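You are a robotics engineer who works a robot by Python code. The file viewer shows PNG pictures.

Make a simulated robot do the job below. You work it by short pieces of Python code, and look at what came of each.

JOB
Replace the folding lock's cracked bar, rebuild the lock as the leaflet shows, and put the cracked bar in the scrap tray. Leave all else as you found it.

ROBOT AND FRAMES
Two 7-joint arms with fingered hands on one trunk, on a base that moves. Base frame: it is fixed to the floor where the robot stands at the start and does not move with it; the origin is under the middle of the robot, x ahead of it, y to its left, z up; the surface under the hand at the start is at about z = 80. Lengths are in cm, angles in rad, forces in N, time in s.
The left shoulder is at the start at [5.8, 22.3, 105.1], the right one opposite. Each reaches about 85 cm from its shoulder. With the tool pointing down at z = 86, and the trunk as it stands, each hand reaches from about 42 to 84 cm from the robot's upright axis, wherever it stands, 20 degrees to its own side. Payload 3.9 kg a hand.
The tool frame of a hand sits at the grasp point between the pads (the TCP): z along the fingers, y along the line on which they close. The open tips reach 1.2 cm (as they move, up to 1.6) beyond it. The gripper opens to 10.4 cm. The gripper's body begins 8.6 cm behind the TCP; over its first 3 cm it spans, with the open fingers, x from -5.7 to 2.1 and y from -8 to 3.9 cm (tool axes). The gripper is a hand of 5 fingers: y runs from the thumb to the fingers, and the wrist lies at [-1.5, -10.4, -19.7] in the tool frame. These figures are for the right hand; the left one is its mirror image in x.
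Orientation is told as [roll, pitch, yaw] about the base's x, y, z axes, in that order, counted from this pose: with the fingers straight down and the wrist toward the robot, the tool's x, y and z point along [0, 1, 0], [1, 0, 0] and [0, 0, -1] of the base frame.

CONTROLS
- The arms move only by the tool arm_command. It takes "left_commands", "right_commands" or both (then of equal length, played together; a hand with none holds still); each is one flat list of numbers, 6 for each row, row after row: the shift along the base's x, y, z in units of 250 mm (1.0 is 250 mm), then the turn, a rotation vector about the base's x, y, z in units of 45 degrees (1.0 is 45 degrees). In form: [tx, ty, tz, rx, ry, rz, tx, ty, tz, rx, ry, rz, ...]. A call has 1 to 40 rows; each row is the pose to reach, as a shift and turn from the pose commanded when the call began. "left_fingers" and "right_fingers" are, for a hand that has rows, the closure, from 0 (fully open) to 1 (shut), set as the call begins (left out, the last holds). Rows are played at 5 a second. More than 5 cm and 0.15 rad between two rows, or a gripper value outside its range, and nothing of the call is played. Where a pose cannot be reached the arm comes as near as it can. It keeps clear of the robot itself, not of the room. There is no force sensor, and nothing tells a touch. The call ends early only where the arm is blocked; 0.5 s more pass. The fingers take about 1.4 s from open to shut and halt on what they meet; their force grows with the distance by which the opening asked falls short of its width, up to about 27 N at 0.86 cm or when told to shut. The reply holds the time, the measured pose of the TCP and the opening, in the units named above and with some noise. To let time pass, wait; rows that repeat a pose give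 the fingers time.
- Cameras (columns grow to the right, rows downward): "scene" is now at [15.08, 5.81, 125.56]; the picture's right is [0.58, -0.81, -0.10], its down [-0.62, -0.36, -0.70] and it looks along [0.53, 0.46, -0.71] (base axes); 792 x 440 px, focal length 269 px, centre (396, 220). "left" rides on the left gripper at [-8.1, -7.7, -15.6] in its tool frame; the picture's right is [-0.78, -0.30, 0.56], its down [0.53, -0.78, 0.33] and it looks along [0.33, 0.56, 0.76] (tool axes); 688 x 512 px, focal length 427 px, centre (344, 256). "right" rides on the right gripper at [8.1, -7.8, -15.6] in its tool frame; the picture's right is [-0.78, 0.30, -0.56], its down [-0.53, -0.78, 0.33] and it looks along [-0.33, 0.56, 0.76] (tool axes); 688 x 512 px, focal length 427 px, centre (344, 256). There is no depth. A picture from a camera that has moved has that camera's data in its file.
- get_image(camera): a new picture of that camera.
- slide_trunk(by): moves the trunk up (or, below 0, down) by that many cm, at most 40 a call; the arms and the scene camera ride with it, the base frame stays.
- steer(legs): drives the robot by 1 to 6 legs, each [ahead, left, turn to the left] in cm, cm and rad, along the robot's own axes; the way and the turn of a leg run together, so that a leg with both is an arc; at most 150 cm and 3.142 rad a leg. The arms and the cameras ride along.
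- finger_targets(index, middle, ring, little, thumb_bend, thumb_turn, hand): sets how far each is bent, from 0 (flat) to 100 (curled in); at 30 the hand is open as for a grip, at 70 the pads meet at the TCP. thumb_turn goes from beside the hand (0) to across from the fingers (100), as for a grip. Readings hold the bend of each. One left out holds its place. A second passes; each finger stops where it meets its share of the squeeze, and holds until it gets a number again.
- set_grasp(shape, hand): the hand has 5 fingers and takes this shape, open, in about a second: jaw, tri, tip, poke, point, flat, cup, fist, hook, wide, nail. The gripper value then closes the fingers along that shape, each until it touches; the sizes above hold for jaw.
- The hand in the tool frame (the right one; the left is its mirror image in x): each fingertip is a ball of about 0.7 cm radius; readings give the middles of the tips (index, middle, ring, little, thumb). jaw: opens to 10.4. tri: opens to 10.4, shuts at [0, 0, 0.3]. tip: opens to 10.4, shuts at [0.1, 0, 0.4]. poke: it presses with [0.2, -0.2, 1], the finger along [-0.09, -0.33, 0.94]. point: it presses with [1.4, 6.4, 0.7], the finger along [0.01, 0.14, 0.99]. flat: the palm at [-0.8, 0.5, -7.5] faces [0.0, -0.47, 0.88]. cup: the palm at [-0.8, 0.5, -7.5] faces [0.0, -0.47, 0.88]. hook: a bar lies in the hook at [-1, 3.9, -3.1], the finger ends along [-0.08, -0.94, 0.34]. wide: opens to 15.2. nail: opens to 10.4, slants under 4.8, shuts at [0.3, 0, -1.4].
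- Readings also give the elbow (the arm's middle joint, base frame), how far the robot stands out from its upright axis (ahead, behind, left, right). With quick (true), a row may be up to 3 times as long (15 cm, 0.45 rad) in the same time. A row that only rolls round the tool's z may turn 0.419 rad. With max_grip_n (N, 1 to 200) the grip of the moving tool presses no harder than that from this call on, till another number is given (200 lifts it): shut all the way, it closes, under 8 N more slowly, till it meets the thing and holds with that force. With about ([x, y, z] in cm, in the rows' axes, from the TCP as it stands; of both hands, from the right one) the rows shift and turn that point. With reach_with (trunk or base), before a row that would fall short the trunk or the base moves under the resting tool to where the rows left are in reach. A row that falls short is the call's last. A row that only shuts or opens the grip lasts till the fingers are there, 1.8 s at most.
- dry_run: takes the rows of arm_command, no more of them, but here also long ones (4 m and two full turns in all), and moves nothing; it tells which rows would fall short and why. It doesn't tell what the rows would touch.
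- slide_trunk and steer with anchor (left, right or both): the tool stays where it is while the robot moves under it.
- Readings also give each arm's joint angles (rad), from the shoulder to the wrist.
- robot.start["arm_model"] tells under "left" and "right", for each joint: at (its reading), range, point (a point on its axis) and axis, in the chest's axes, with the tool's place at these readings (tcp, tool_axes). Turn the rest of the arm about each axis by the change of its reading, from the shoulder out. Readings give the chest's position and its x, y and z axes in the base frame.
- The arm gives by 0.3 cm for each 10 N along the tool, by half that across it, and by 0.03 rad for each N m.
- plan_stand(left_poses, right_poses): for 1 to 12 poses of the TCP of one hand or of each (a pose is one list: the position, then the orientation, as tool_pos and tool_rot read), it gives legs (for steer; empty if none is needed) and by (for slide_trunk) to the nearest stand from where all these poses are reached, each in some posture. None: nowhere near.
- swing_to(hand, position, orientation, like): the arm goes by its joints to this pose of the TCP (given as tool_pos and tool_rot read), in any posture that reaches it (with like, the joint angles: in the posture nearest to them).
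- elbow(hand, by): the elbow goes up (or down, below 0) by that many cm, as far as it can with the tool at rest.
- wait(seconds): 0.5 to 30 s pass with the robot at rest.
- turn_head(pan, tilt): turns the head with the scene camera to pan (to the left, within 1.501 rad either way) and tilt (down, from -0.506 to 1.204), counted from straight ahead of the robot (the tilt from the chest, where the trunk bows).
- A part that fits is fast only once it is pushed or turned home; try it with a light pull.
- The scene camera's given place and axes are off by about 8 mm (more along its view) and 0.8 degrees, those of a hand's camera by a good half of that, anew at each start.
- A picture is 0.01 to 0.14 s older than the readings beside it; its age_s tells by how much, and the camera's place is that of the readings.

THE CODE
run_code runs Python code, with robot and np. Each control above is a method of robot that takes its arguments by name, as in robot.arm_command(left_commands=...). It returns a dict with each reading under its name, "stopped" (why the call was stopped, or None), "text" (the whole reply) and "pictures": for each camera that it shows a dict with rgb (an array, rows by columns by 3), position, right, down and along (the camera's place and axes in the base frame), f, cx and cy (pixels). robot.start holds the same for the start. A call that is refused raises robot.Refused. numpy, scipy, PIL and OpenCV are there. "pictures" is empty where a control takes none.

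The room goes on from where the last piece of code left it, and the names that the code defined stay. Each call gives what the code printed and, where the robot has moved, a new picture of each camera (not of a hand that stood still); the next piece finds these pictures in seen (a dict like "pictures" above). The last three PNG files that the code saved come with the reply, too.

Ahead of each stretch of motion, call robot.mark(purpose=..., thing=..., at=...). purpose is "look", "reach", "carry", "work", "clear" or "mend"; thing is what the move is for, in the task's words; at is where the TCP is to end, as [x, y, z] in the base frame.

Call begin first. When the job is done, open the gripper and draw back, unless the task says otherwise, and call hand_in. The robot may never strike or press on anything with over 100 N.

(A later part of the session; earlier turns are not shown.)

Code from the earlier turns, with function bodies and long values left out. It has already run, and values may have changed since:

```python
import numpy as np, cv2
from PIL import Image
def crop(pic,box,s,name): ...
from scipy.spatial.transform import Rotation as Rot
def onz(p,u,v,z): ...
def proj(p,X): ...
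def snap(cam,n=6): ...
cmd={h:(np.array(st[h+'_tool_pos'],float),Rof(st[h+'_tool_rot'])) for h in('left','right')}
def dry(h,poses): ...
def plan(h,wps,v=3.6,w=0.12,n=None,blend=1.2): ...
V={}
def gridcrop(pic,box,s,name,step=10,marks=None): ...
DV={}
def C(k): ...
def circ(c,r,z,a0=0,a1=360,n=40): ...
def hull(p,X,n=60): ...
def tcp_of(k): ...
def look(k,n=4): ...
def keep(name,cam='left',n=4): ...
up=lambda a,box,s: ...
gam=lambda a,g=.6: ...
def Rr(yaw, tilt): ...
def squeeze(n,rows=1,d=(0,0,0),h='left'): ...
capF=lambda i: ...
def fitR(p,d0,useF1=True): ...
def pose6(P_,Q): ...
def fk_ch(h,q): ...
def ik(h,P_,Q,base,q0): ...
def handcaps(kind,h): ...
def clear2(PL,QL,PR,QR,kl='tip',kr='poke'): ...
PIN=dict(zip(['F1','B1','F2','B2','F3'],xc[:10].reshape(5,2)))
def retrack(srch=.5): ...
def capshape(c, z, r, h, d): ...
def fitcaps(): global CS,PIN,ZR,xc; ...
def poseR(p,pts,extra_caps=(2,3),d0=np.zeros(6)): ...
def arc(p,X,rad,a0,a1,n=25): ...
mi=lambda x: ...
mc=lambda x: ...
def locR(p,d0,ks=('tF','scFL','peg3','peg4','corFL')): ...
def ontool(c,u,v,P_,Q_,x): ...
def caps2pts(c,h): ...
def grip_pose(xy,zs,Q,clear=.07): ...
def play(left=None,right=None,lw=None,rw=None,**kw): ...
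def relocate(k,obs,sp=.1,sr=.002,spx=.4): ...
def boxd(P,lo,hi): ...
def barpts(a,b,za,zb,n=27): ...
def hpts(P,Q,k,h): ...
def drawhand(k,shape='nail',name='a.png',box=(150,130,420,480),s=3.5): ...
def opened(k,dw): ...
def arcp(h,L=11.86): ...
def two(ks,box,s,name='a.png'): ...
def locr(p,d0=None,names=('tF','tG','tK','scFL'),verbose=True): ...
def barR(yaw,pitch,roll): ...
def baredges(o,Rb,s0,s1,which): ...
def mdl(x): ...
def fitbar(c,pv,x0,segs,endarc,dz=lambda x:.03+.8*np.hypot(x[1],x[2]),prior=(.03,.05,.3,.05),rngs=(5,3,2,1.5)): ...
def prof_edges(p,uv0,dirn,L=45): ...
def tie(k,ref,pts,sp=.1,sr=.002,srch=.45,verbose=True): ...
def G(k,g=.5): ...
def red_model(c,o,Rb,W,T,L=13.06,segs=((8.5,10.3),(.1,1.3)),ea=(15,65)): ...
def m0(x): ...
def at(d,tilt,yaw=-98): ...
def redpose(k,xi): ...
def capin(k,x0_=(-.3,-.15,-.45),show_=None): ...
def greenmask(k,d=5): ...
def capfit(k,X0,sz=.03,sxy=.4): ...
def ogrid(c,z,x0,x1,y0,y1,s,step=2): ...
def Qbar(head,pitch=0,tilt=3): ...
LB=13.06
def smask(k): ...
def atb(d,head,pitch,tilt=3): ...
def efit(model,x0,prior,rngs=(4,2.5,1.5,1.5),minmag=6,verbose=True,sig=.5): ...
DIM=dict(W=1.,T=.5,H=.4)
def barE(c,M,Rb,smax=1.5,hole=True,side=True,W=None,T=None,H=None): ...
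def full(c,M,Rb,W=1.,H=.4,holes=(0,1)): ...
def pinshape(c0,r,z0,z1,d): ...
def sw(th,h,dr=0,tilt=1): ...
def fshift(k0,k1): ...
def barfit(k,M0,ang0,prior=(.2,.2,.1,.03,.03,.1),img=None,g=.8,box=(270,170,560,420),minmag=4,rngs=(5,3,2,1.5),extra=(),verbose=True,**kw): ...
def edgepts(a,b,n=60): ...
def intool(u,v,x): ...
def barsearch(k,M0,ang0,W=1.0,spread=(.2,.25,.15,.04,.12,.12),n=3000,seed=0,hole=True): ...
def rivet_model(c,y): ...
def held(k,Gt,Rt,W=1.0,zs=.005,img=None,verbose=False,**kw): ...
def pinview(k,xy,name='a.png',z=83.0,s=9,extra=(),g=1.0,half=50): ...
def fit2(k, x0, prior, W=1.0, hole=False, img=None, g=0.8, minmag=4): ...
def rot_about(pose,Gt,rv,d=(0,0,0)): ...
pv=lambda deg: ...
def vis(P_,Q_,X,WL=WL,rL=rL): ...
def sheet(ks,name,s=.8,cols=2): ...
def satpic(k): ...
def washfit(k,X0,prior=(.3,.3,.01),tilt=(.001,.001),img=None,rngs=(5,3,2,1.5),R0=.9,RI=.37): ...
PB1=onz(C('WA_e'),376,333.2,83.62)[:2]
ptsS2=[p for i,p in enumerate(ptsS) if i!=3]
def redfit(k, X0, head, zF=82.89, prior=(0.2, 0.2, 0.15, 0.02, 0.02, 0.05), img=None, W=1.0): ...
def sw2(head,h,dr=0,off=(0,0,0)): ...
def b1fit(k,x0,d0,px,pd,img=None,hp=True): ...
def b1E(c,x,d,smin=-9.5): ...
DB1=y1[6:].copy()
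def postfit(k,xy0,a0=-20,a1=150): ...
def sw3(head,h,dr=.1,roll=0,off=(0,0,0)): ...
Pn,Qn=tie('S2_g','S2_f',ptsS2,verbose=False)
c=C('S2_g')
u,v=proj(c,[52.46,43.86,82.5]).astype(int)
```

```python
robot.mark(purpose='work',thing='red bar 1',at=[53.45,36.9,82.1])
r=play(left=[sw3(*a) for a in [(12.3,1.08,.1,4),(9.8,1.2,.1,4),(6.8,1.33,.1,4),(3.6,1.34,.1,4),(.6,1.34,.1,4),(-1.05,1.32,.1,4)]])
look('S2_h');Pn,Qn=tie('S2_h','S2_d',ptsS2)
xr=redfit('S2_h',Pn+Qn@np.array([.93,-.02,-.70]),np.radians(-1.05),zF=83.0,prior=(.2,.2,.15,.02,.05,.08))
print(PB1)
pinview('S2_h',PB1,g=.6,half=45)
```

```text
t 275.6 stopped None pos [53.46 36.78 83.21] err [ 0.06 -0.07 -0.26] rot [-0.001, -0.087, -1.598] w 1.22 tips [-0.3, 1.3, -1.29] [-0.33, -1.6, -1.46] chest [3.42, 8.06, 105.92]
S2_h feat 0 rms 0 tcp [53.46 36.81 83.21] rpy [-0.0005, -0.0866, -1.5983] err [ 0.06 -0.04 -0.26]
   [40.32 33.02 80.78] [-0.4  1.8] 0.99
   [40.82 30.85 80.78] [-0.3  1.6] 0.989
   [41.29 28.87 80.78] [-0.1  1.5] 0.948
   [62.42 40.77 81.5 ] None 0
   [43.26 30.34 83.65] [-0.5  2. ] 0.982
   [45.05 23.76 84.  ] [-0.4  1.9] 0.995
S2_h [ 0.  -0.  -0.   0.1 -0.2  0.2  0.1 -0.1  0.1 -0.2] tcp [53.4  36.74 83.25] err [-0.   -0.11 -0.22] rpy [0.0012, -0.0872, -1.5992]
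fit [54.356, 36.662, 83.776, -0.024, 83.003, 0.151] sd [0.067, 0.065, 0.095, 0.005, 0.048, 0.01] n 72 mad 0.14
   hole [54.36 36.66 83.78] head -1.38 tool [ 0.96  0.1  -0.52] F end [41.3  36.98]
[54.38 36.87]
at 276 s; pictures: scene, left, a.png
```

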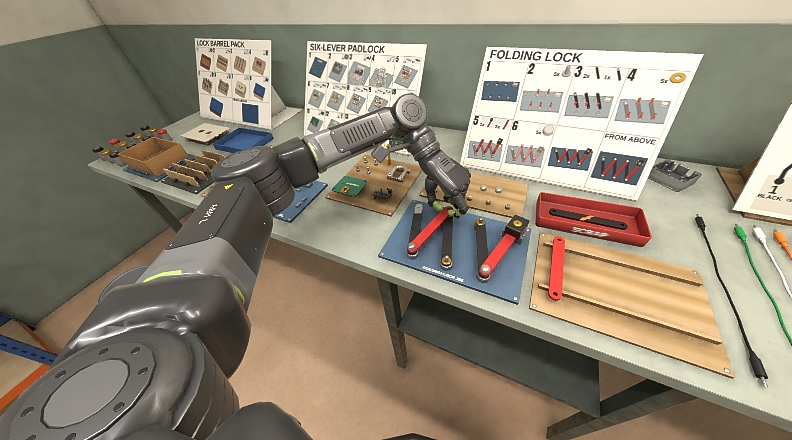

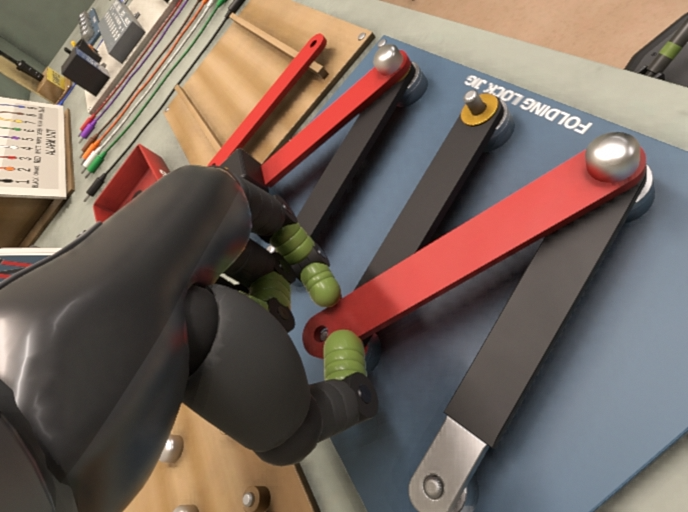

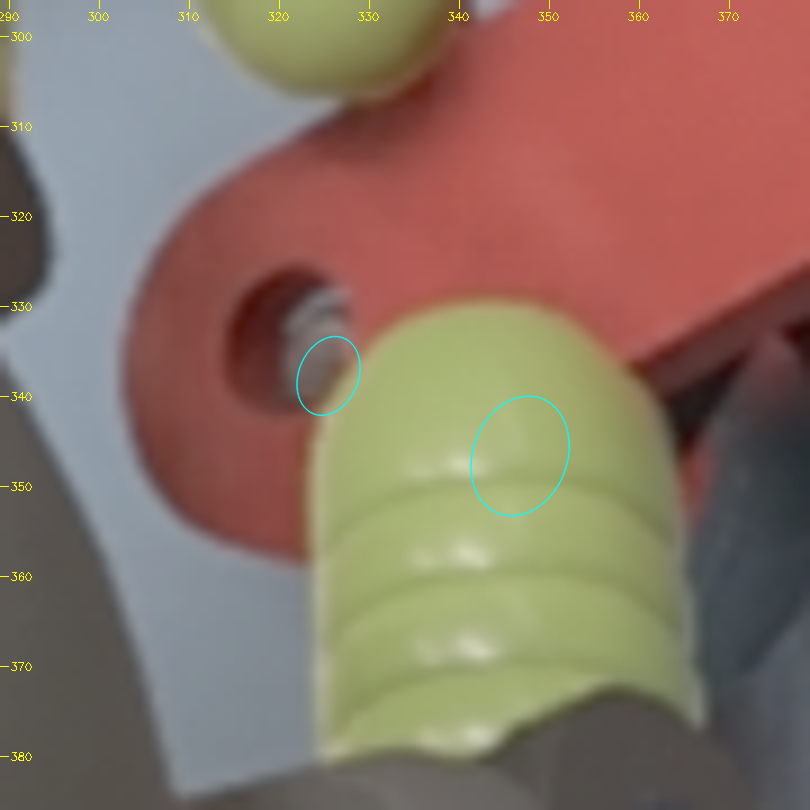

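```python
def redfit(k,X0,head,zF=82.89,prior=(.2,.2,.15,.02,.02,.05),img=None,W=1.0,roll=0,rngs=(4,2.5,1.5)):
    c=G(k,.8);c['_hm']=greenmask(k,7)
    def mod(x):
        Rb=barR(x[3],np.arcsin((x[2]-x[4])/LB),x[5]);o=x[:3]+Rb[:,2]*.25
        E=baredges(o,Rb,-LB+1.6,-.2,[(W,0),(-W,0),(W,-.5)]);E.append(o+circ((0,0),W,0,-60,85,24)@Rb.T);E.append(o+circ((0,0),DIM['H'],0,0,350,24)@Rb.T)
        return [(c,proj(c,e)) for e in E]
    x=efit(mod,np.r_[X0,head,zF,roll],prior,rngs=rngs,minmag=4)
    P_,Q_=tcp_of(k);print('   hole',x[:3],'head',round(np.degrees(x[3]),2),'tool',Q_.T@(x[:3]-P_),'F end',x[:2]-LB*np.array([np.cos(x[3]),np.sin(x[3])]))
    if img:gridcrop(c,(280,110,660,390),3.2,img,step=50,marks=[(m[1],(0,255,0)) for m in mod(x)])
    return x
for z in (83.85,83.95):
    X=onz(C('S2_h'),321,334,z+.25)-[0,0,.25]
    xr=redfit('S2_h',X,np.arctan2(X[1]-37.15,X[0]-41.25),zF=83.0,prior=(.2,.2,.15,.02,.05,.05),roll=-.08,img='b.png',rngs=(3,2,1.5))
Image.fromarray(np.concatenate([up(gam(V[k]['rgb'],.6),(290,290,380,380),8) for k in ['S2_g','S2_h']],1)).save('a.png')
```

```text
fit [54.325, 36.813, 83.8, -0.023, 83.004, -0.114] sd [0.041, 0.042, 0.06, 0.004, 0.044, 0.008] n 109 mad 0.15
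   hole [54.32 36.81 83.8 ] head -1.31 tool [ 0.92 -0.05 -0.55] F end [41.27 37.11]
fit [54.303, 36.836, 83.832, -0.021, 83.004, -0.112] sd [0.04, 0.042, 0.06, 0.004, 0.044, 0.008] n 110 mad 0.15
   hole [54.3  36.84 83.83] head -1.21 tool [ 0.9  -0.07 -0.59] F end [41.25 37.11]
at 276 s; pictures: b.png, a.png
```

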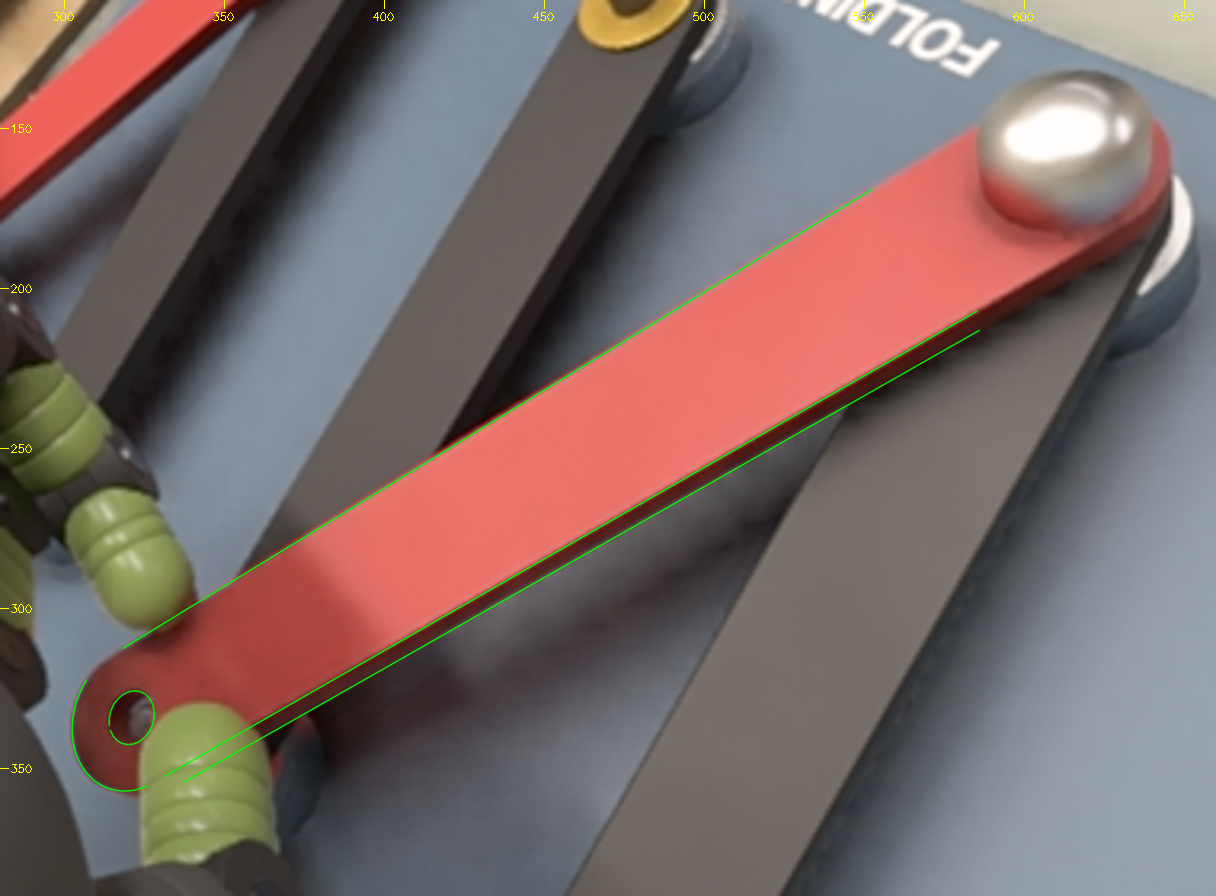

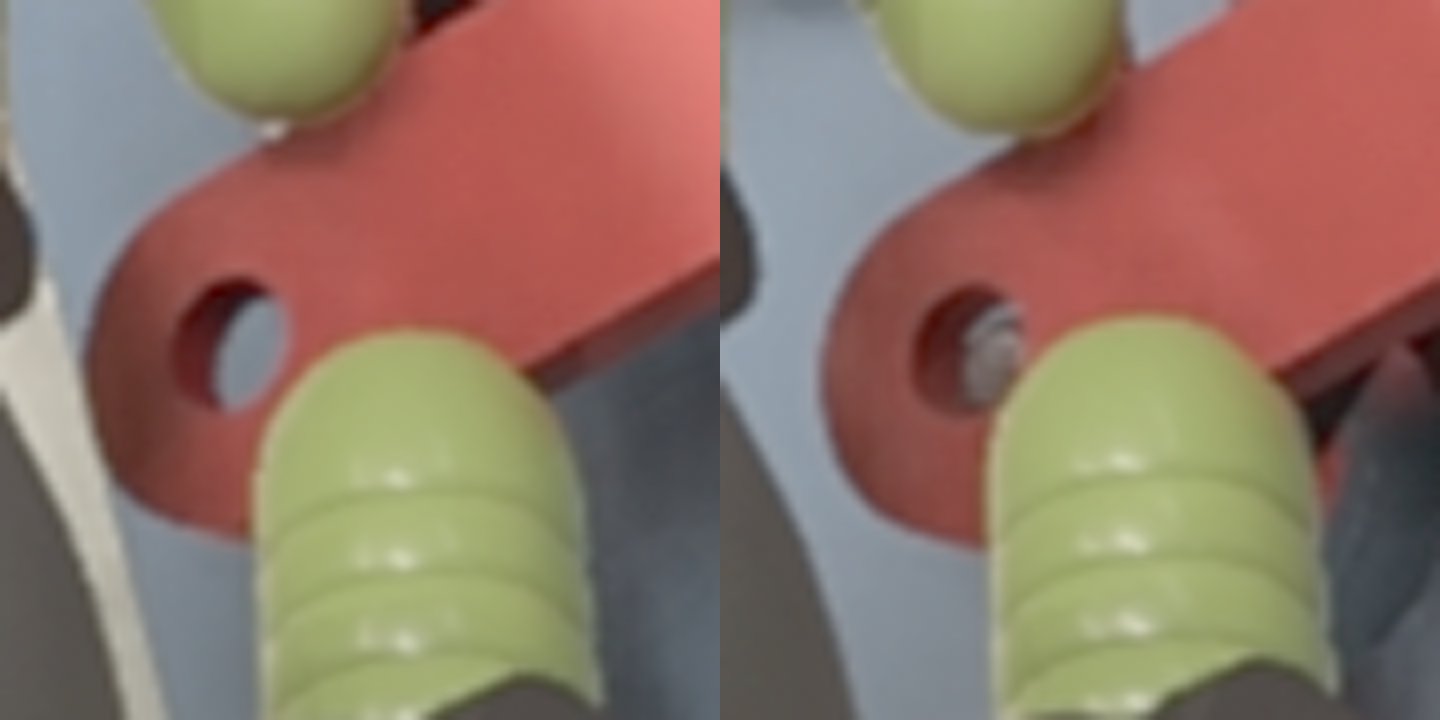

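```python
o=(0,.04,0)
r=play(left=[sw3(-1.05,h,dr,ro,o) for h,dr,ro in [(1.18,.12,3.6),(.95,.1,2.6),(.68,.08,1.4),(.42,.06,.3)]])
keep('S2_i');Pn,Qn=tie('S2_i','S2_h',ptsS2,verbose=False)
xr=redfit('S2_i',Pn+Qn@np.array([.91,-.05,-.57]),np.radians(-1.1),zF=82.9,prior=(.2,.2,.15,.02,.05,.05),roll=-.03)
pinview('S2_i',PB1,g=.6,half=45)
```

```text
t 277.0 stopped None pos [53.38 36.86 82.56] err [-0.09 -0.08 -0.01] rot [0.0, -0.02, -1.597] w 0.0 tips [-0.39, 0.61, -1.27] [-0.16, -0.85, -1.4] chest [3.4, 8.04, 105.93]
S2_i [-0.   0.1  0.  -0.  -0.3  0.1  0.2 -0.   0.1 -0.2] tcp [53.44 36.76 82.53] err [-0.03 -0.17 -0.03] rpy [0.0013, -0.0231, -1.5971]
fit [54.224, 36.824, 83.033, -0.018, 82.938, -0.018] sd [0.059, 0.049, 0.085, 0.004, 0.046, 0.008] n 80 mad 0.1
   hole [54.22 36.82 83.03] head -1.04 tool [ 0.78 -0.07 -0.5 ] F end [41.17 37.06]
at 277 s; pictures: scene, left, a.png
```

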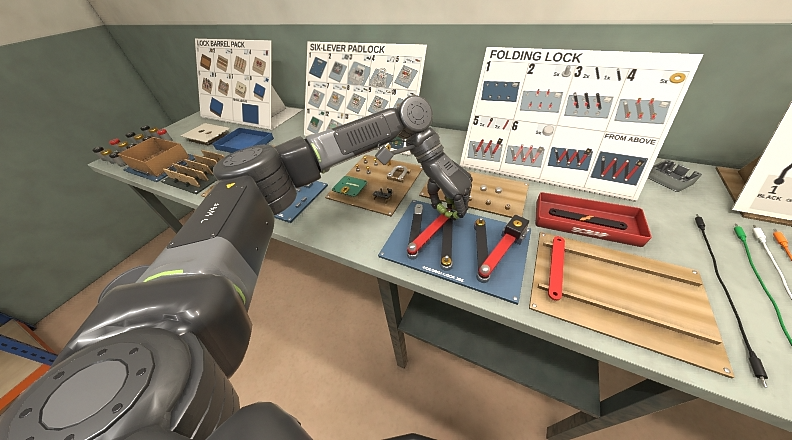

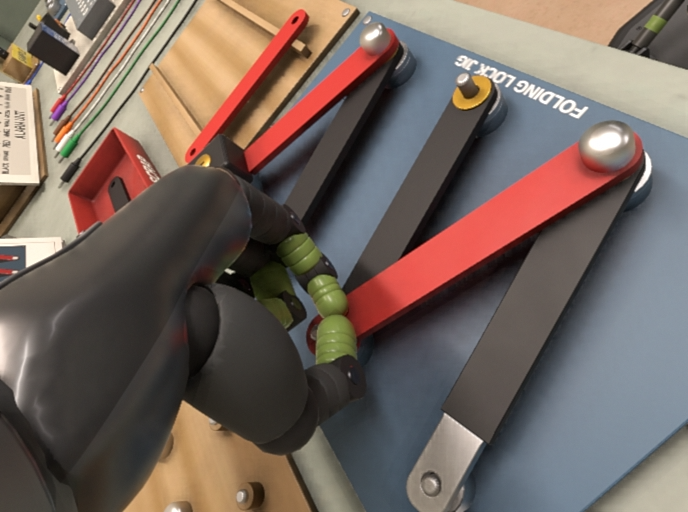

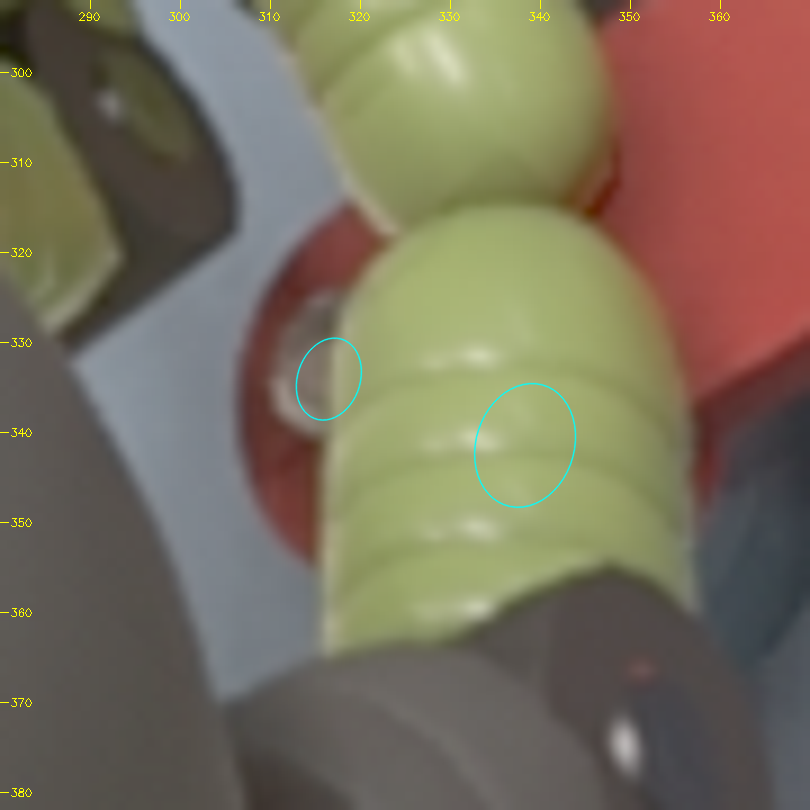

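```python
for k in ['R2_a','R2_b','R2_c','R2_d','R2_e','R2_f']:
    r_=V[k]['r'];print(k,tcp_of(k)[0],r_['left_tool_pos'],r_['left_tool_rot'],r_['left_grip_width'],k in DV)
QR2=Qbar(15.5,0,1)
P0,Q0=cmd['left']
Pt=np.array([55.23,13.53,81.65])-QR2@np.array([-.28,0,-1.42])+[.05,.15,.1]
robot.mark(purpose='reach',thing='red bar 2',at=[float(v) for v in Pt])
ps=plan('left',[(P0+[0,0,2.2],Q0),([53.9,31,86.3],Qbar(3,0,1)),([54.9,19,86.3],Qbar(12,0,1)),(Pt+[0,0,4.2],QR2),(Pt+[0,0,1.6],QR2)],v=3.4,blend=.8);print(len(ps),np.array([p for p,_ in ps]))
print(dry('left',ps))
sheet(['R2_a','R2_c','R2_d','R2_f'],'a.png',1,2)
```

```text
R2_a [50.07 30.02 84.27] [50.11, 30.12, 84.31] [0.083, -0.047, -1.569] 3.01 True
R2_b [50.   30.12 82.3 ] [50.03, 30.23, 82.24] [0.083, -0.047, -1.569] 3.01 True
R2_c [49.95 30.13 82.09] [50.01, 30.24, 82.09] [0.083, -0.047, -1.569] 1.4 True
R2_d [49.75 30.23 83.82] [49.8, 30.19, 83.84] [0.005, -0.046, -1.565] 1.34 True
R2_e [55.54 13.58 81.08] [55.49, 13.62, 81.06] [0.004, -0.016, -1.293] 1.34 False
R2_f [55.51 13.7  80.16] [55.48, 13.66, 80.12] [0.004, -0.016, -1.293] 2.91 False
11 [[53.47 36.93 83.22]
 [53.51 36.36 84.78]
 [53.74 33.28 85.71]
 [53.98 30.04 86.29]
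 [54.26 26.73 86.3 ]
 [54.53 23.42 86.3 ]
 [54.81 20.11 86.29]
 [55.16 16.92 85.6 ]
 [55.52 14.06 84.35]
 [55.56 13.73 82.59]
 [55.56 13.73 81.93]]
every row is in reach
left fingertips at the last pose, as now bent (base frame): [[55.2, 13.0, 83.1], [56.1, 14.2, 86.5], [57.6, 15.0, 87.3], [58.8, 15.4, 88.0], [55.0, 14.4, 83.2]]
at 277 s; pictures: scene, a.png
```

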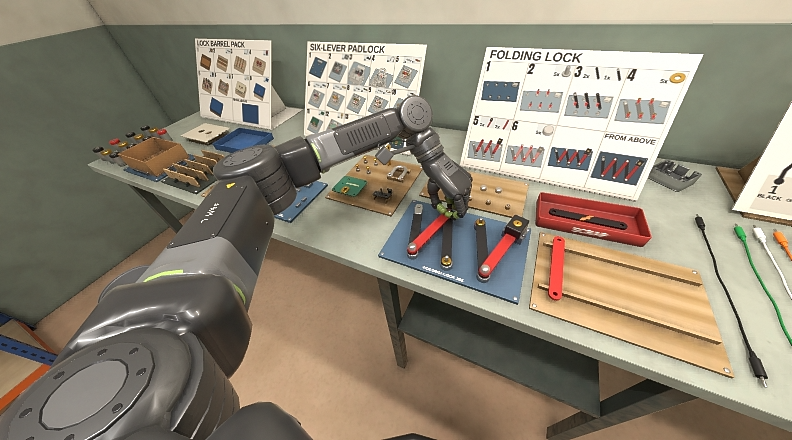

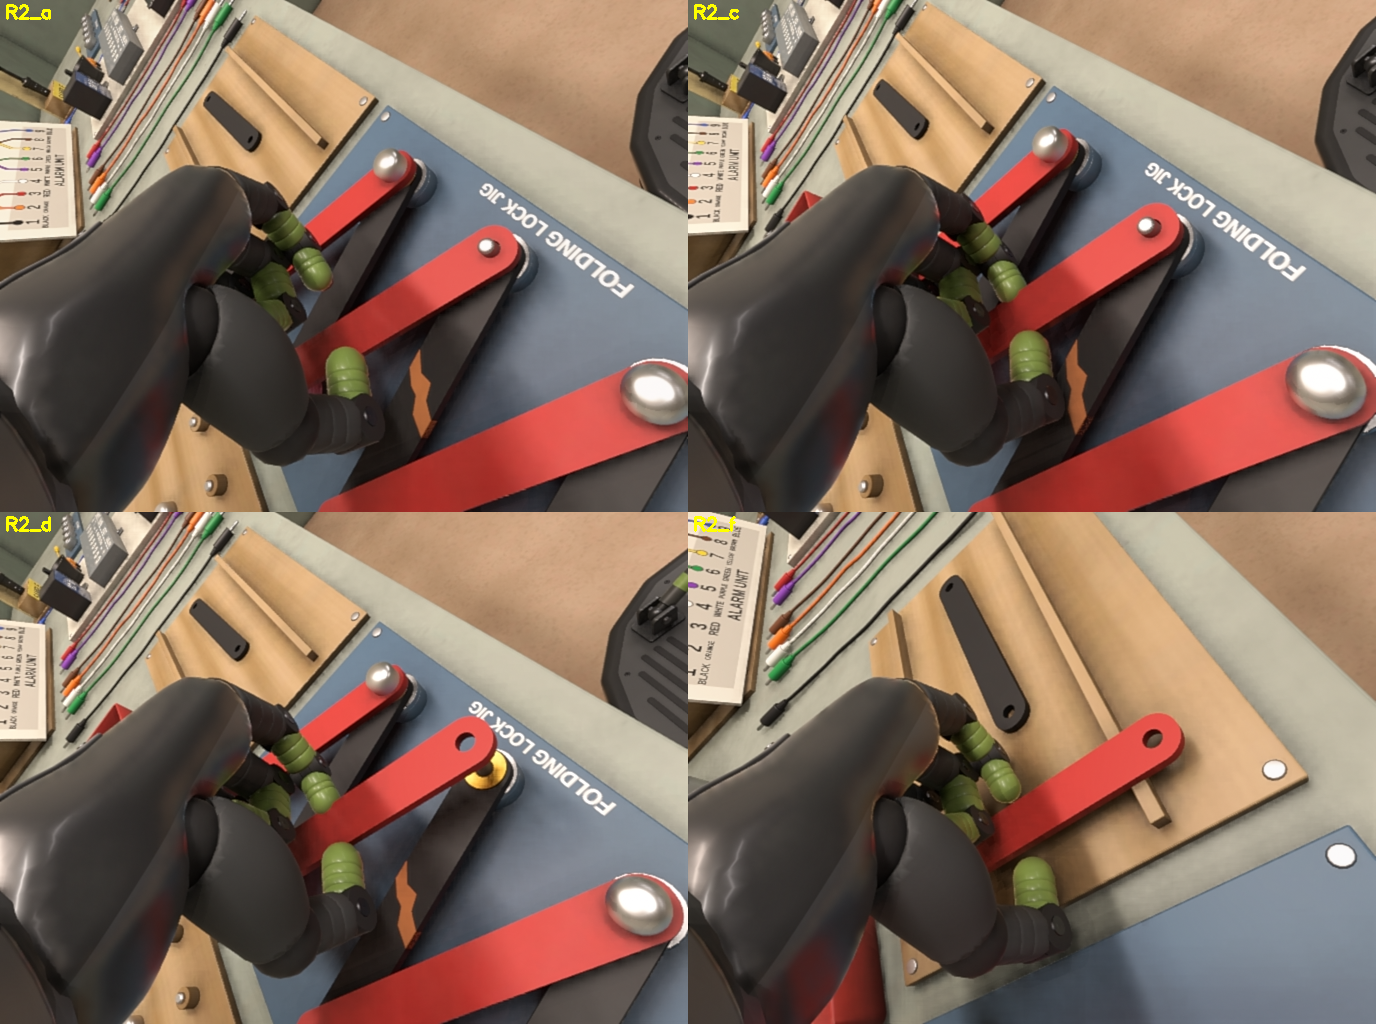

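```python
r=play(left=ps,lw=2.9)
keep('R3_a');Pn,Qn=tcp_of('R3_a');print(Pn)
y=barsearch('R3_a',np.array([55.23,13.53,81.68]),np.radians([15,0,0]),spread=(.2,.2,.05,.03,.005,.005),n=1500);print(y[:3],np.degrees(y[3:]))
x=barfit('R3_a',y[:3],[y[3],0,0],img='a.png',W=1.0,prior=(.2,.2,.2,.03,.003,.003),rngs=(3,2,1.5))
print('R2_f');xf=barfit('R2_f',[55.23,13.53,81.6],[np.radians(15),0,0],W=1.0,prior=(.2,.2,.2,.03,.003,.003),rngs=(4,3,2,1.5))
S_b=snap('scene',10);crop(S_b,(380,170,560,310),6,'b.png')
```

```text
t 279.8 stopped None pos [55.63 13.45 81.83] err [ 0.07 -0.28 -0.1 ] rot [0.004, -0.013, -1.302] w 2.86 tips [-0.2, 2.16, -1.39] [-0.17, -2.24, -1.46] chest [3.44, 8.02, 105.74]
[55.61 13.47 81.84]
[55.16 13.56 81.69] [15.13  0.01 -0.08]
fit [55.179, 13.548, 81.675, 0.262, 0.0, -0.001] sd [0.008, 0.021, 0.042, 0.002, 0.003, 0.003] n 134 mad 0.13
  mid [55.18 13.55 81.68] head,pitch,roll [15.01  0.02 -0.07] in tool [-0.39 -0.19  0.16] axis in tool [0.32 0.15]
R2_f
fit [55.171, 13.659, 81.85, 0.261, 0.001, -0.002] sd [0.008, 0.021, 0.04, 0.002, 0.003, 0.003] n 138 mad 0.16
  mid [55.17 13.66 81.85] head,pitch,roll [14.97  0.05 -0.09] in tool [-0.33 -0.03 -1.69] axis in tool [0.93 0.19]
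at 280 s; pictures: scene, left, a.png, b.png
```

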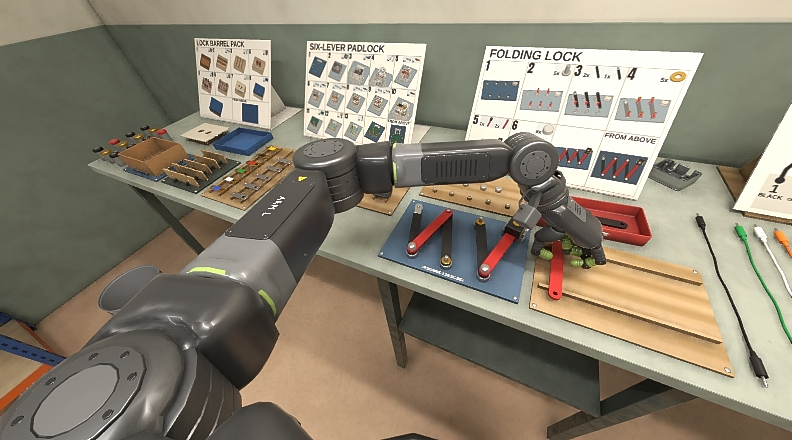

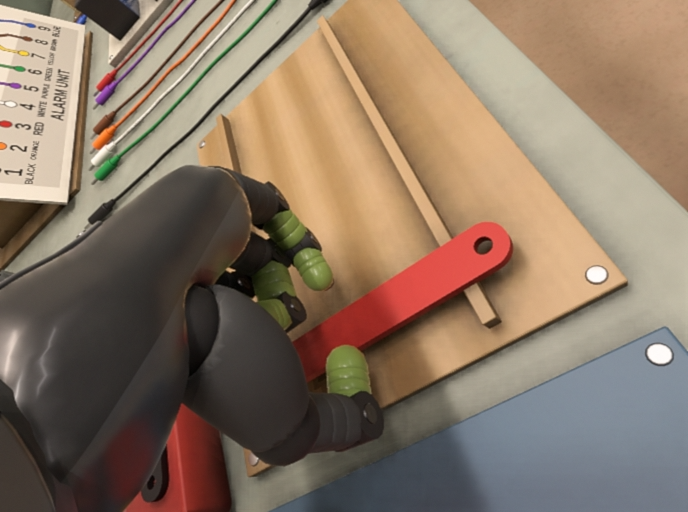

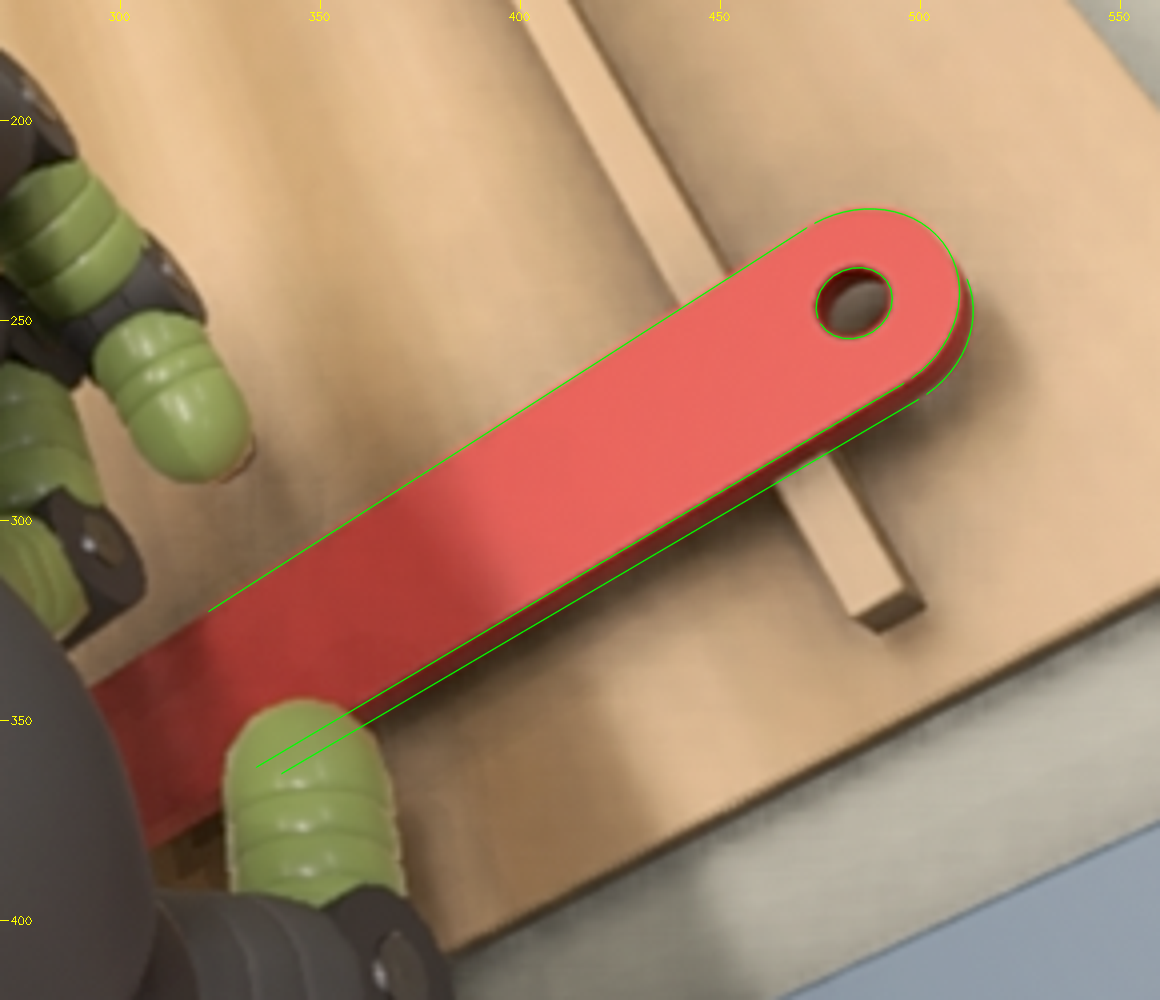

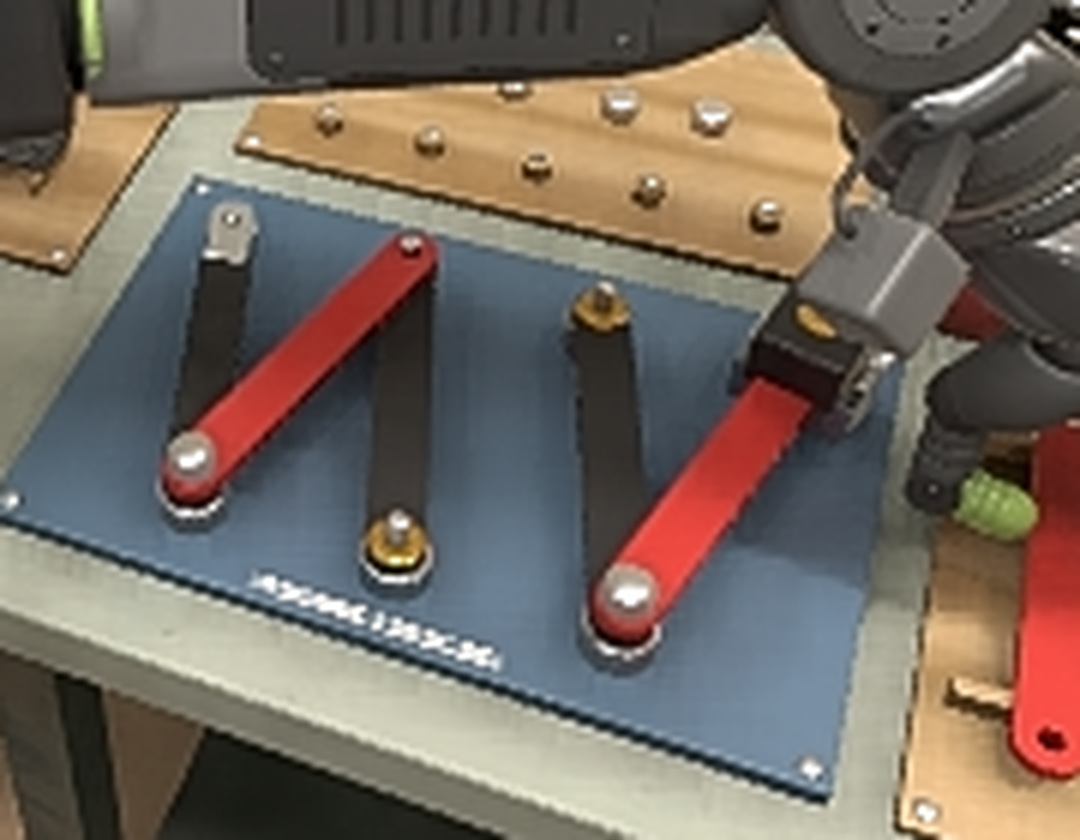

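```python
P0,Q0=cmd['left'];d=Q0@np.array([-.11,-.17,0])+[0,0,-1.5]
Q1=Rot.from_rotvec([0,0,np.radians(-.3)]).as_matrix()@Q0
r=play(left=[(P0+d*f,Q1) for f in (.4,.8,1)])
keep('R3_b');Pn,Qn=tcp_of('R3_b');print(Pn)
x=barfit('R3_b',x[:3]+[0,0,.05],[x[3],0,0],W=1.0,prior=(.2,.2,.2,.03,.003,.003),rngs=(5,3,2,1.5),img='a.png')
```

```text
t 280.7 stopped None pos [55.38 13.51 80.25] err [-0.03 -0.36 -0.18] rot [0.004, -0.013, -1.302] w 2.86 tips [-0.2, 2.16, -1.39] [-0.17, -2.24, -1.46] chest [3.43, 8.01, 105.74]
[55.38 13.51 80.26]
fit [55.226, 13.637, 81.801, 0.263, 0.001, -0.002] sd [0.008, 0.021, 0.04, 0.002, 0.003, 0.003] n 137 mad 0.15
  mid [55.23 13.64 81.8 ] head,pitch,roll [15.05  0.07 -0.09] in tool [-0.11 -0.14 -1.54] axis in tool [0.28 0.11]
at 281 s; pictures: scene, left, a.png
```

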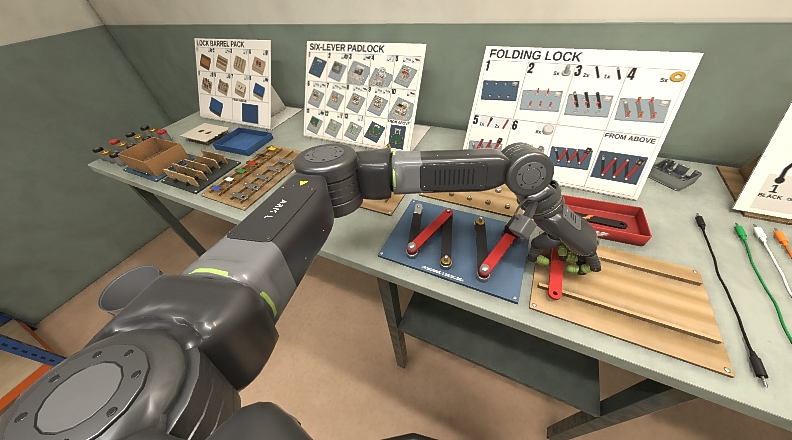

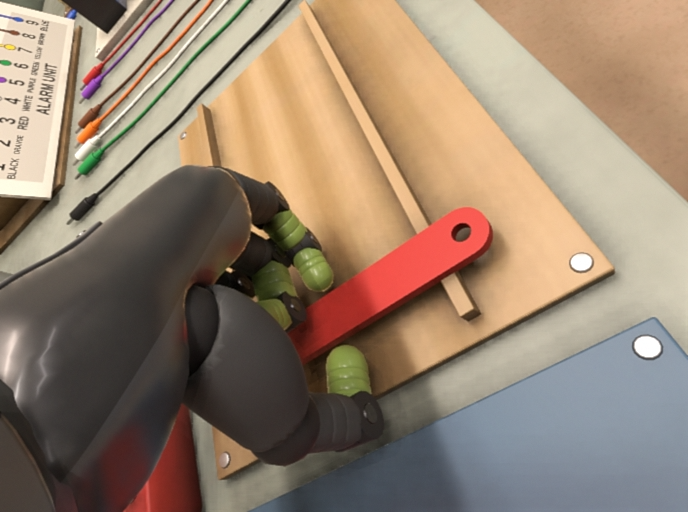

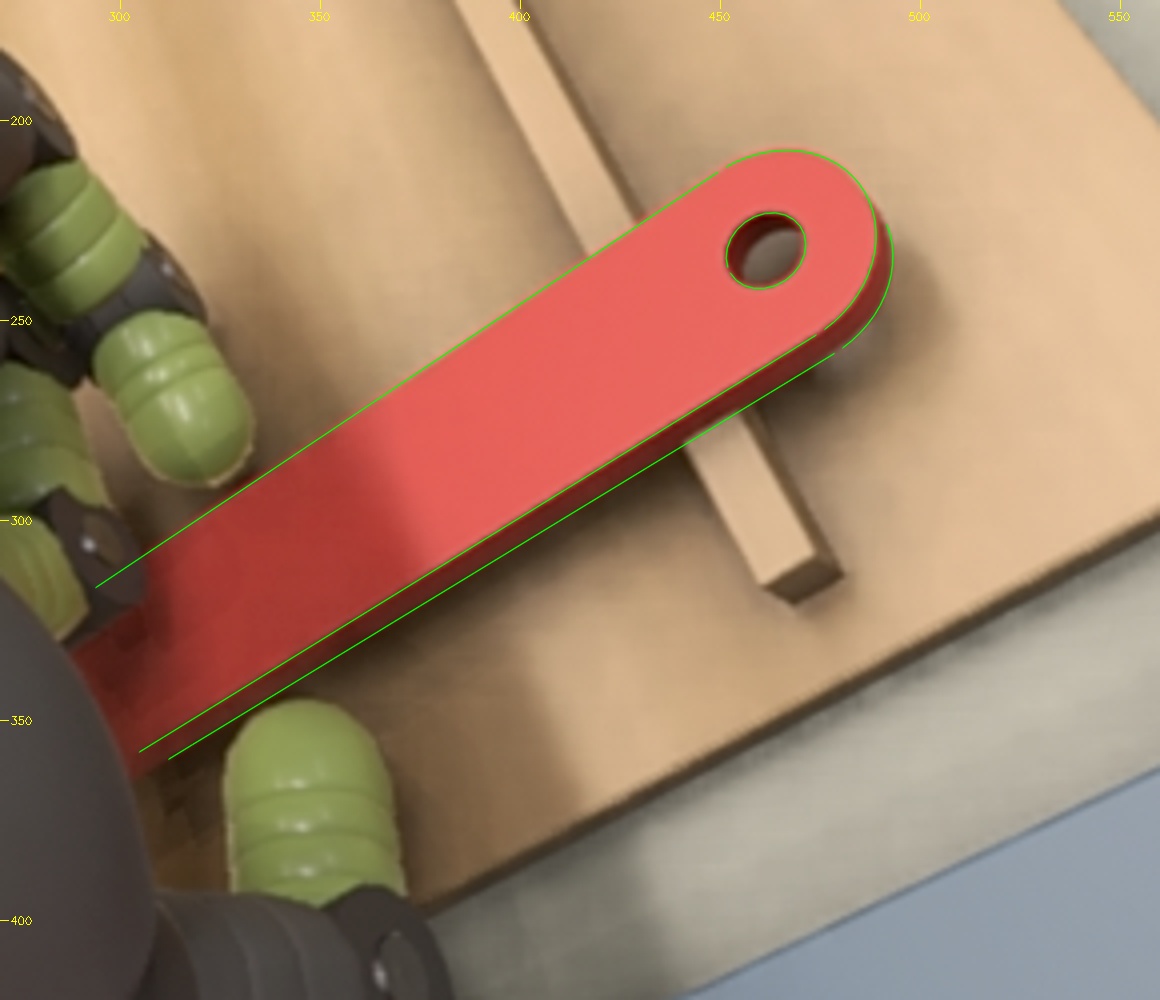

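```python
P0,Q0=cmd['left'];P1=P0+Q0@np.array([.14,-.1,-.1])
r=play(left=[(P1,Q0)]*5,lw=0,max_grip_n=10)
keep('R3_c');Pn,Qn=tcp_of('R3_c');print(Pn)
y=barsearch('R3_c',x[:3],[x[3],0,0],spread=(.15,.15,.08,.03,.005,.02),n=1500)
x=barfit('R3_c',y[:3],[y[3],0,0],img='a.png',W=1.0,prior=(.2,.2,.2,.03,.003,.02),rngs=(3,2,1.5))
# pins as they stand now, from earlier pictures of the left camera
def pintop(k,xy,z=83.62,img=None):
    c=G(k,.7)
    def mod(x):
        cd=c['position'][:2]-x;a0=np.degrees(np.arctan2(cd[1],cd[0]));n=np.array([-cd[1],cd[0]])/np.linalg.norm(cd);zz=np.linspace(82.8,83.45,8)
        top=np.concatenate([circ(x,.32,83.53,0,360,40),circ(x,.29,83.6,0,360,40),circ(x,.21,83.67,0,360,40),circ(x,.32,82.7,0,360,40)])
        h=hull(c,top);b=proj(c,np.r_[x,82.7]);t=proj(c,np.r_[x,83.6]);keep_=((h-b)@(t-b))>.1*((t-b)@(t-b))
        return h,keep_
    h0,kp=mod(np.array(xy,float))
    f=lambda x:[(c,h0+proj(c,np.r_[x,83.4])-proj(c,np.r_[xy,83.4]))]
    c['_hm']=np.zeros((512,688),np.uint8)
    for p in h0[~kp]:cv2.circle(c['_hm'],tuple(p.astype(int)),1,1,-1)
    x=efit(f,xy,[.2,.2],rngs=(3,2,1.5),minmag=5,verbose=False)
    u,v=proj(c,np.r_[x,83.2]).astype(int)
    return x,gridcrop(c,(u-22,v-22,u+22,v+22),7,'tmp.png',marks=[(f(x)[0][1][kp],(0,255,0))])
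ims=[]
for k,nms in (('S2_a',('B1','F2','B2')),('S2_b',('B1','F2','B2')),('S2_f',('F2','B2')),('S2_i',('F2',)),('WA_h',('B1','B2')),('WA_g',('B2',)),('WA_e',('B1','B2')),('WB_g',('F2',))):
    for n in nms:
        xx,im=pintop(k,PIN[n]);print(k,n,xx);ims.append(im)
while len(ims)%5:ims.append(ims[0]*0)
Image.fromarray(np.concatenate([np.concatenate(ims[i:i+5],1) for i in range(0,len(ims),5)],0)).save('b.png')
```

```text
t 282.1 stopped None pos [55.43 13.78 80.31] err [-0.08 -0.22 -0.22] rot [0.004, -0.013, -1.302] w 1.39 tips [-0.34, 1.39, -1.28] [-0.31, -1.64, -1.44] chest [3.43, 8.01, 105.74]
[55.47 13.77 80.36]
fit [55.181, 13.703, 81.789, 0.268, 0.001, 0.005] sd [0.011, 0.03, 0.053, 0.002, 0.003, 0.008] n 127 mad 0.14
  mid [55.18 13.7  81.79] head,pitch,roll [15.36  0.05  0.28] in tool [-0.3   0.   -1.43] axis in tool [-0.04  0.15]
S2_a B1 [54.43 36.93]
S2_a F2 [43.21 30.18]
S2_a B2 [56.34 29.86]
S2_b B1 [54.43 36.93]
S2_b F2 [43.2  30.15]
S2_b B2 [56.34 29.87]
S2_f F2 [43.2  30.19]
S2_f B2 [56.34 29.86]
S2_i F2 [43.18 30.17]
WA_h B1 [54.44 36.91]
WA_h B2 [56.3  29.89]
WA_g B2 [56.29 29.88]
WA_e B1 [54.37 36.91]
WA_e B2 [56.27 29.88]
WB_g F2 [43.24 30.23]
at 282 s; pictures: scene, left, a.png, tmp.png, b.png
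```

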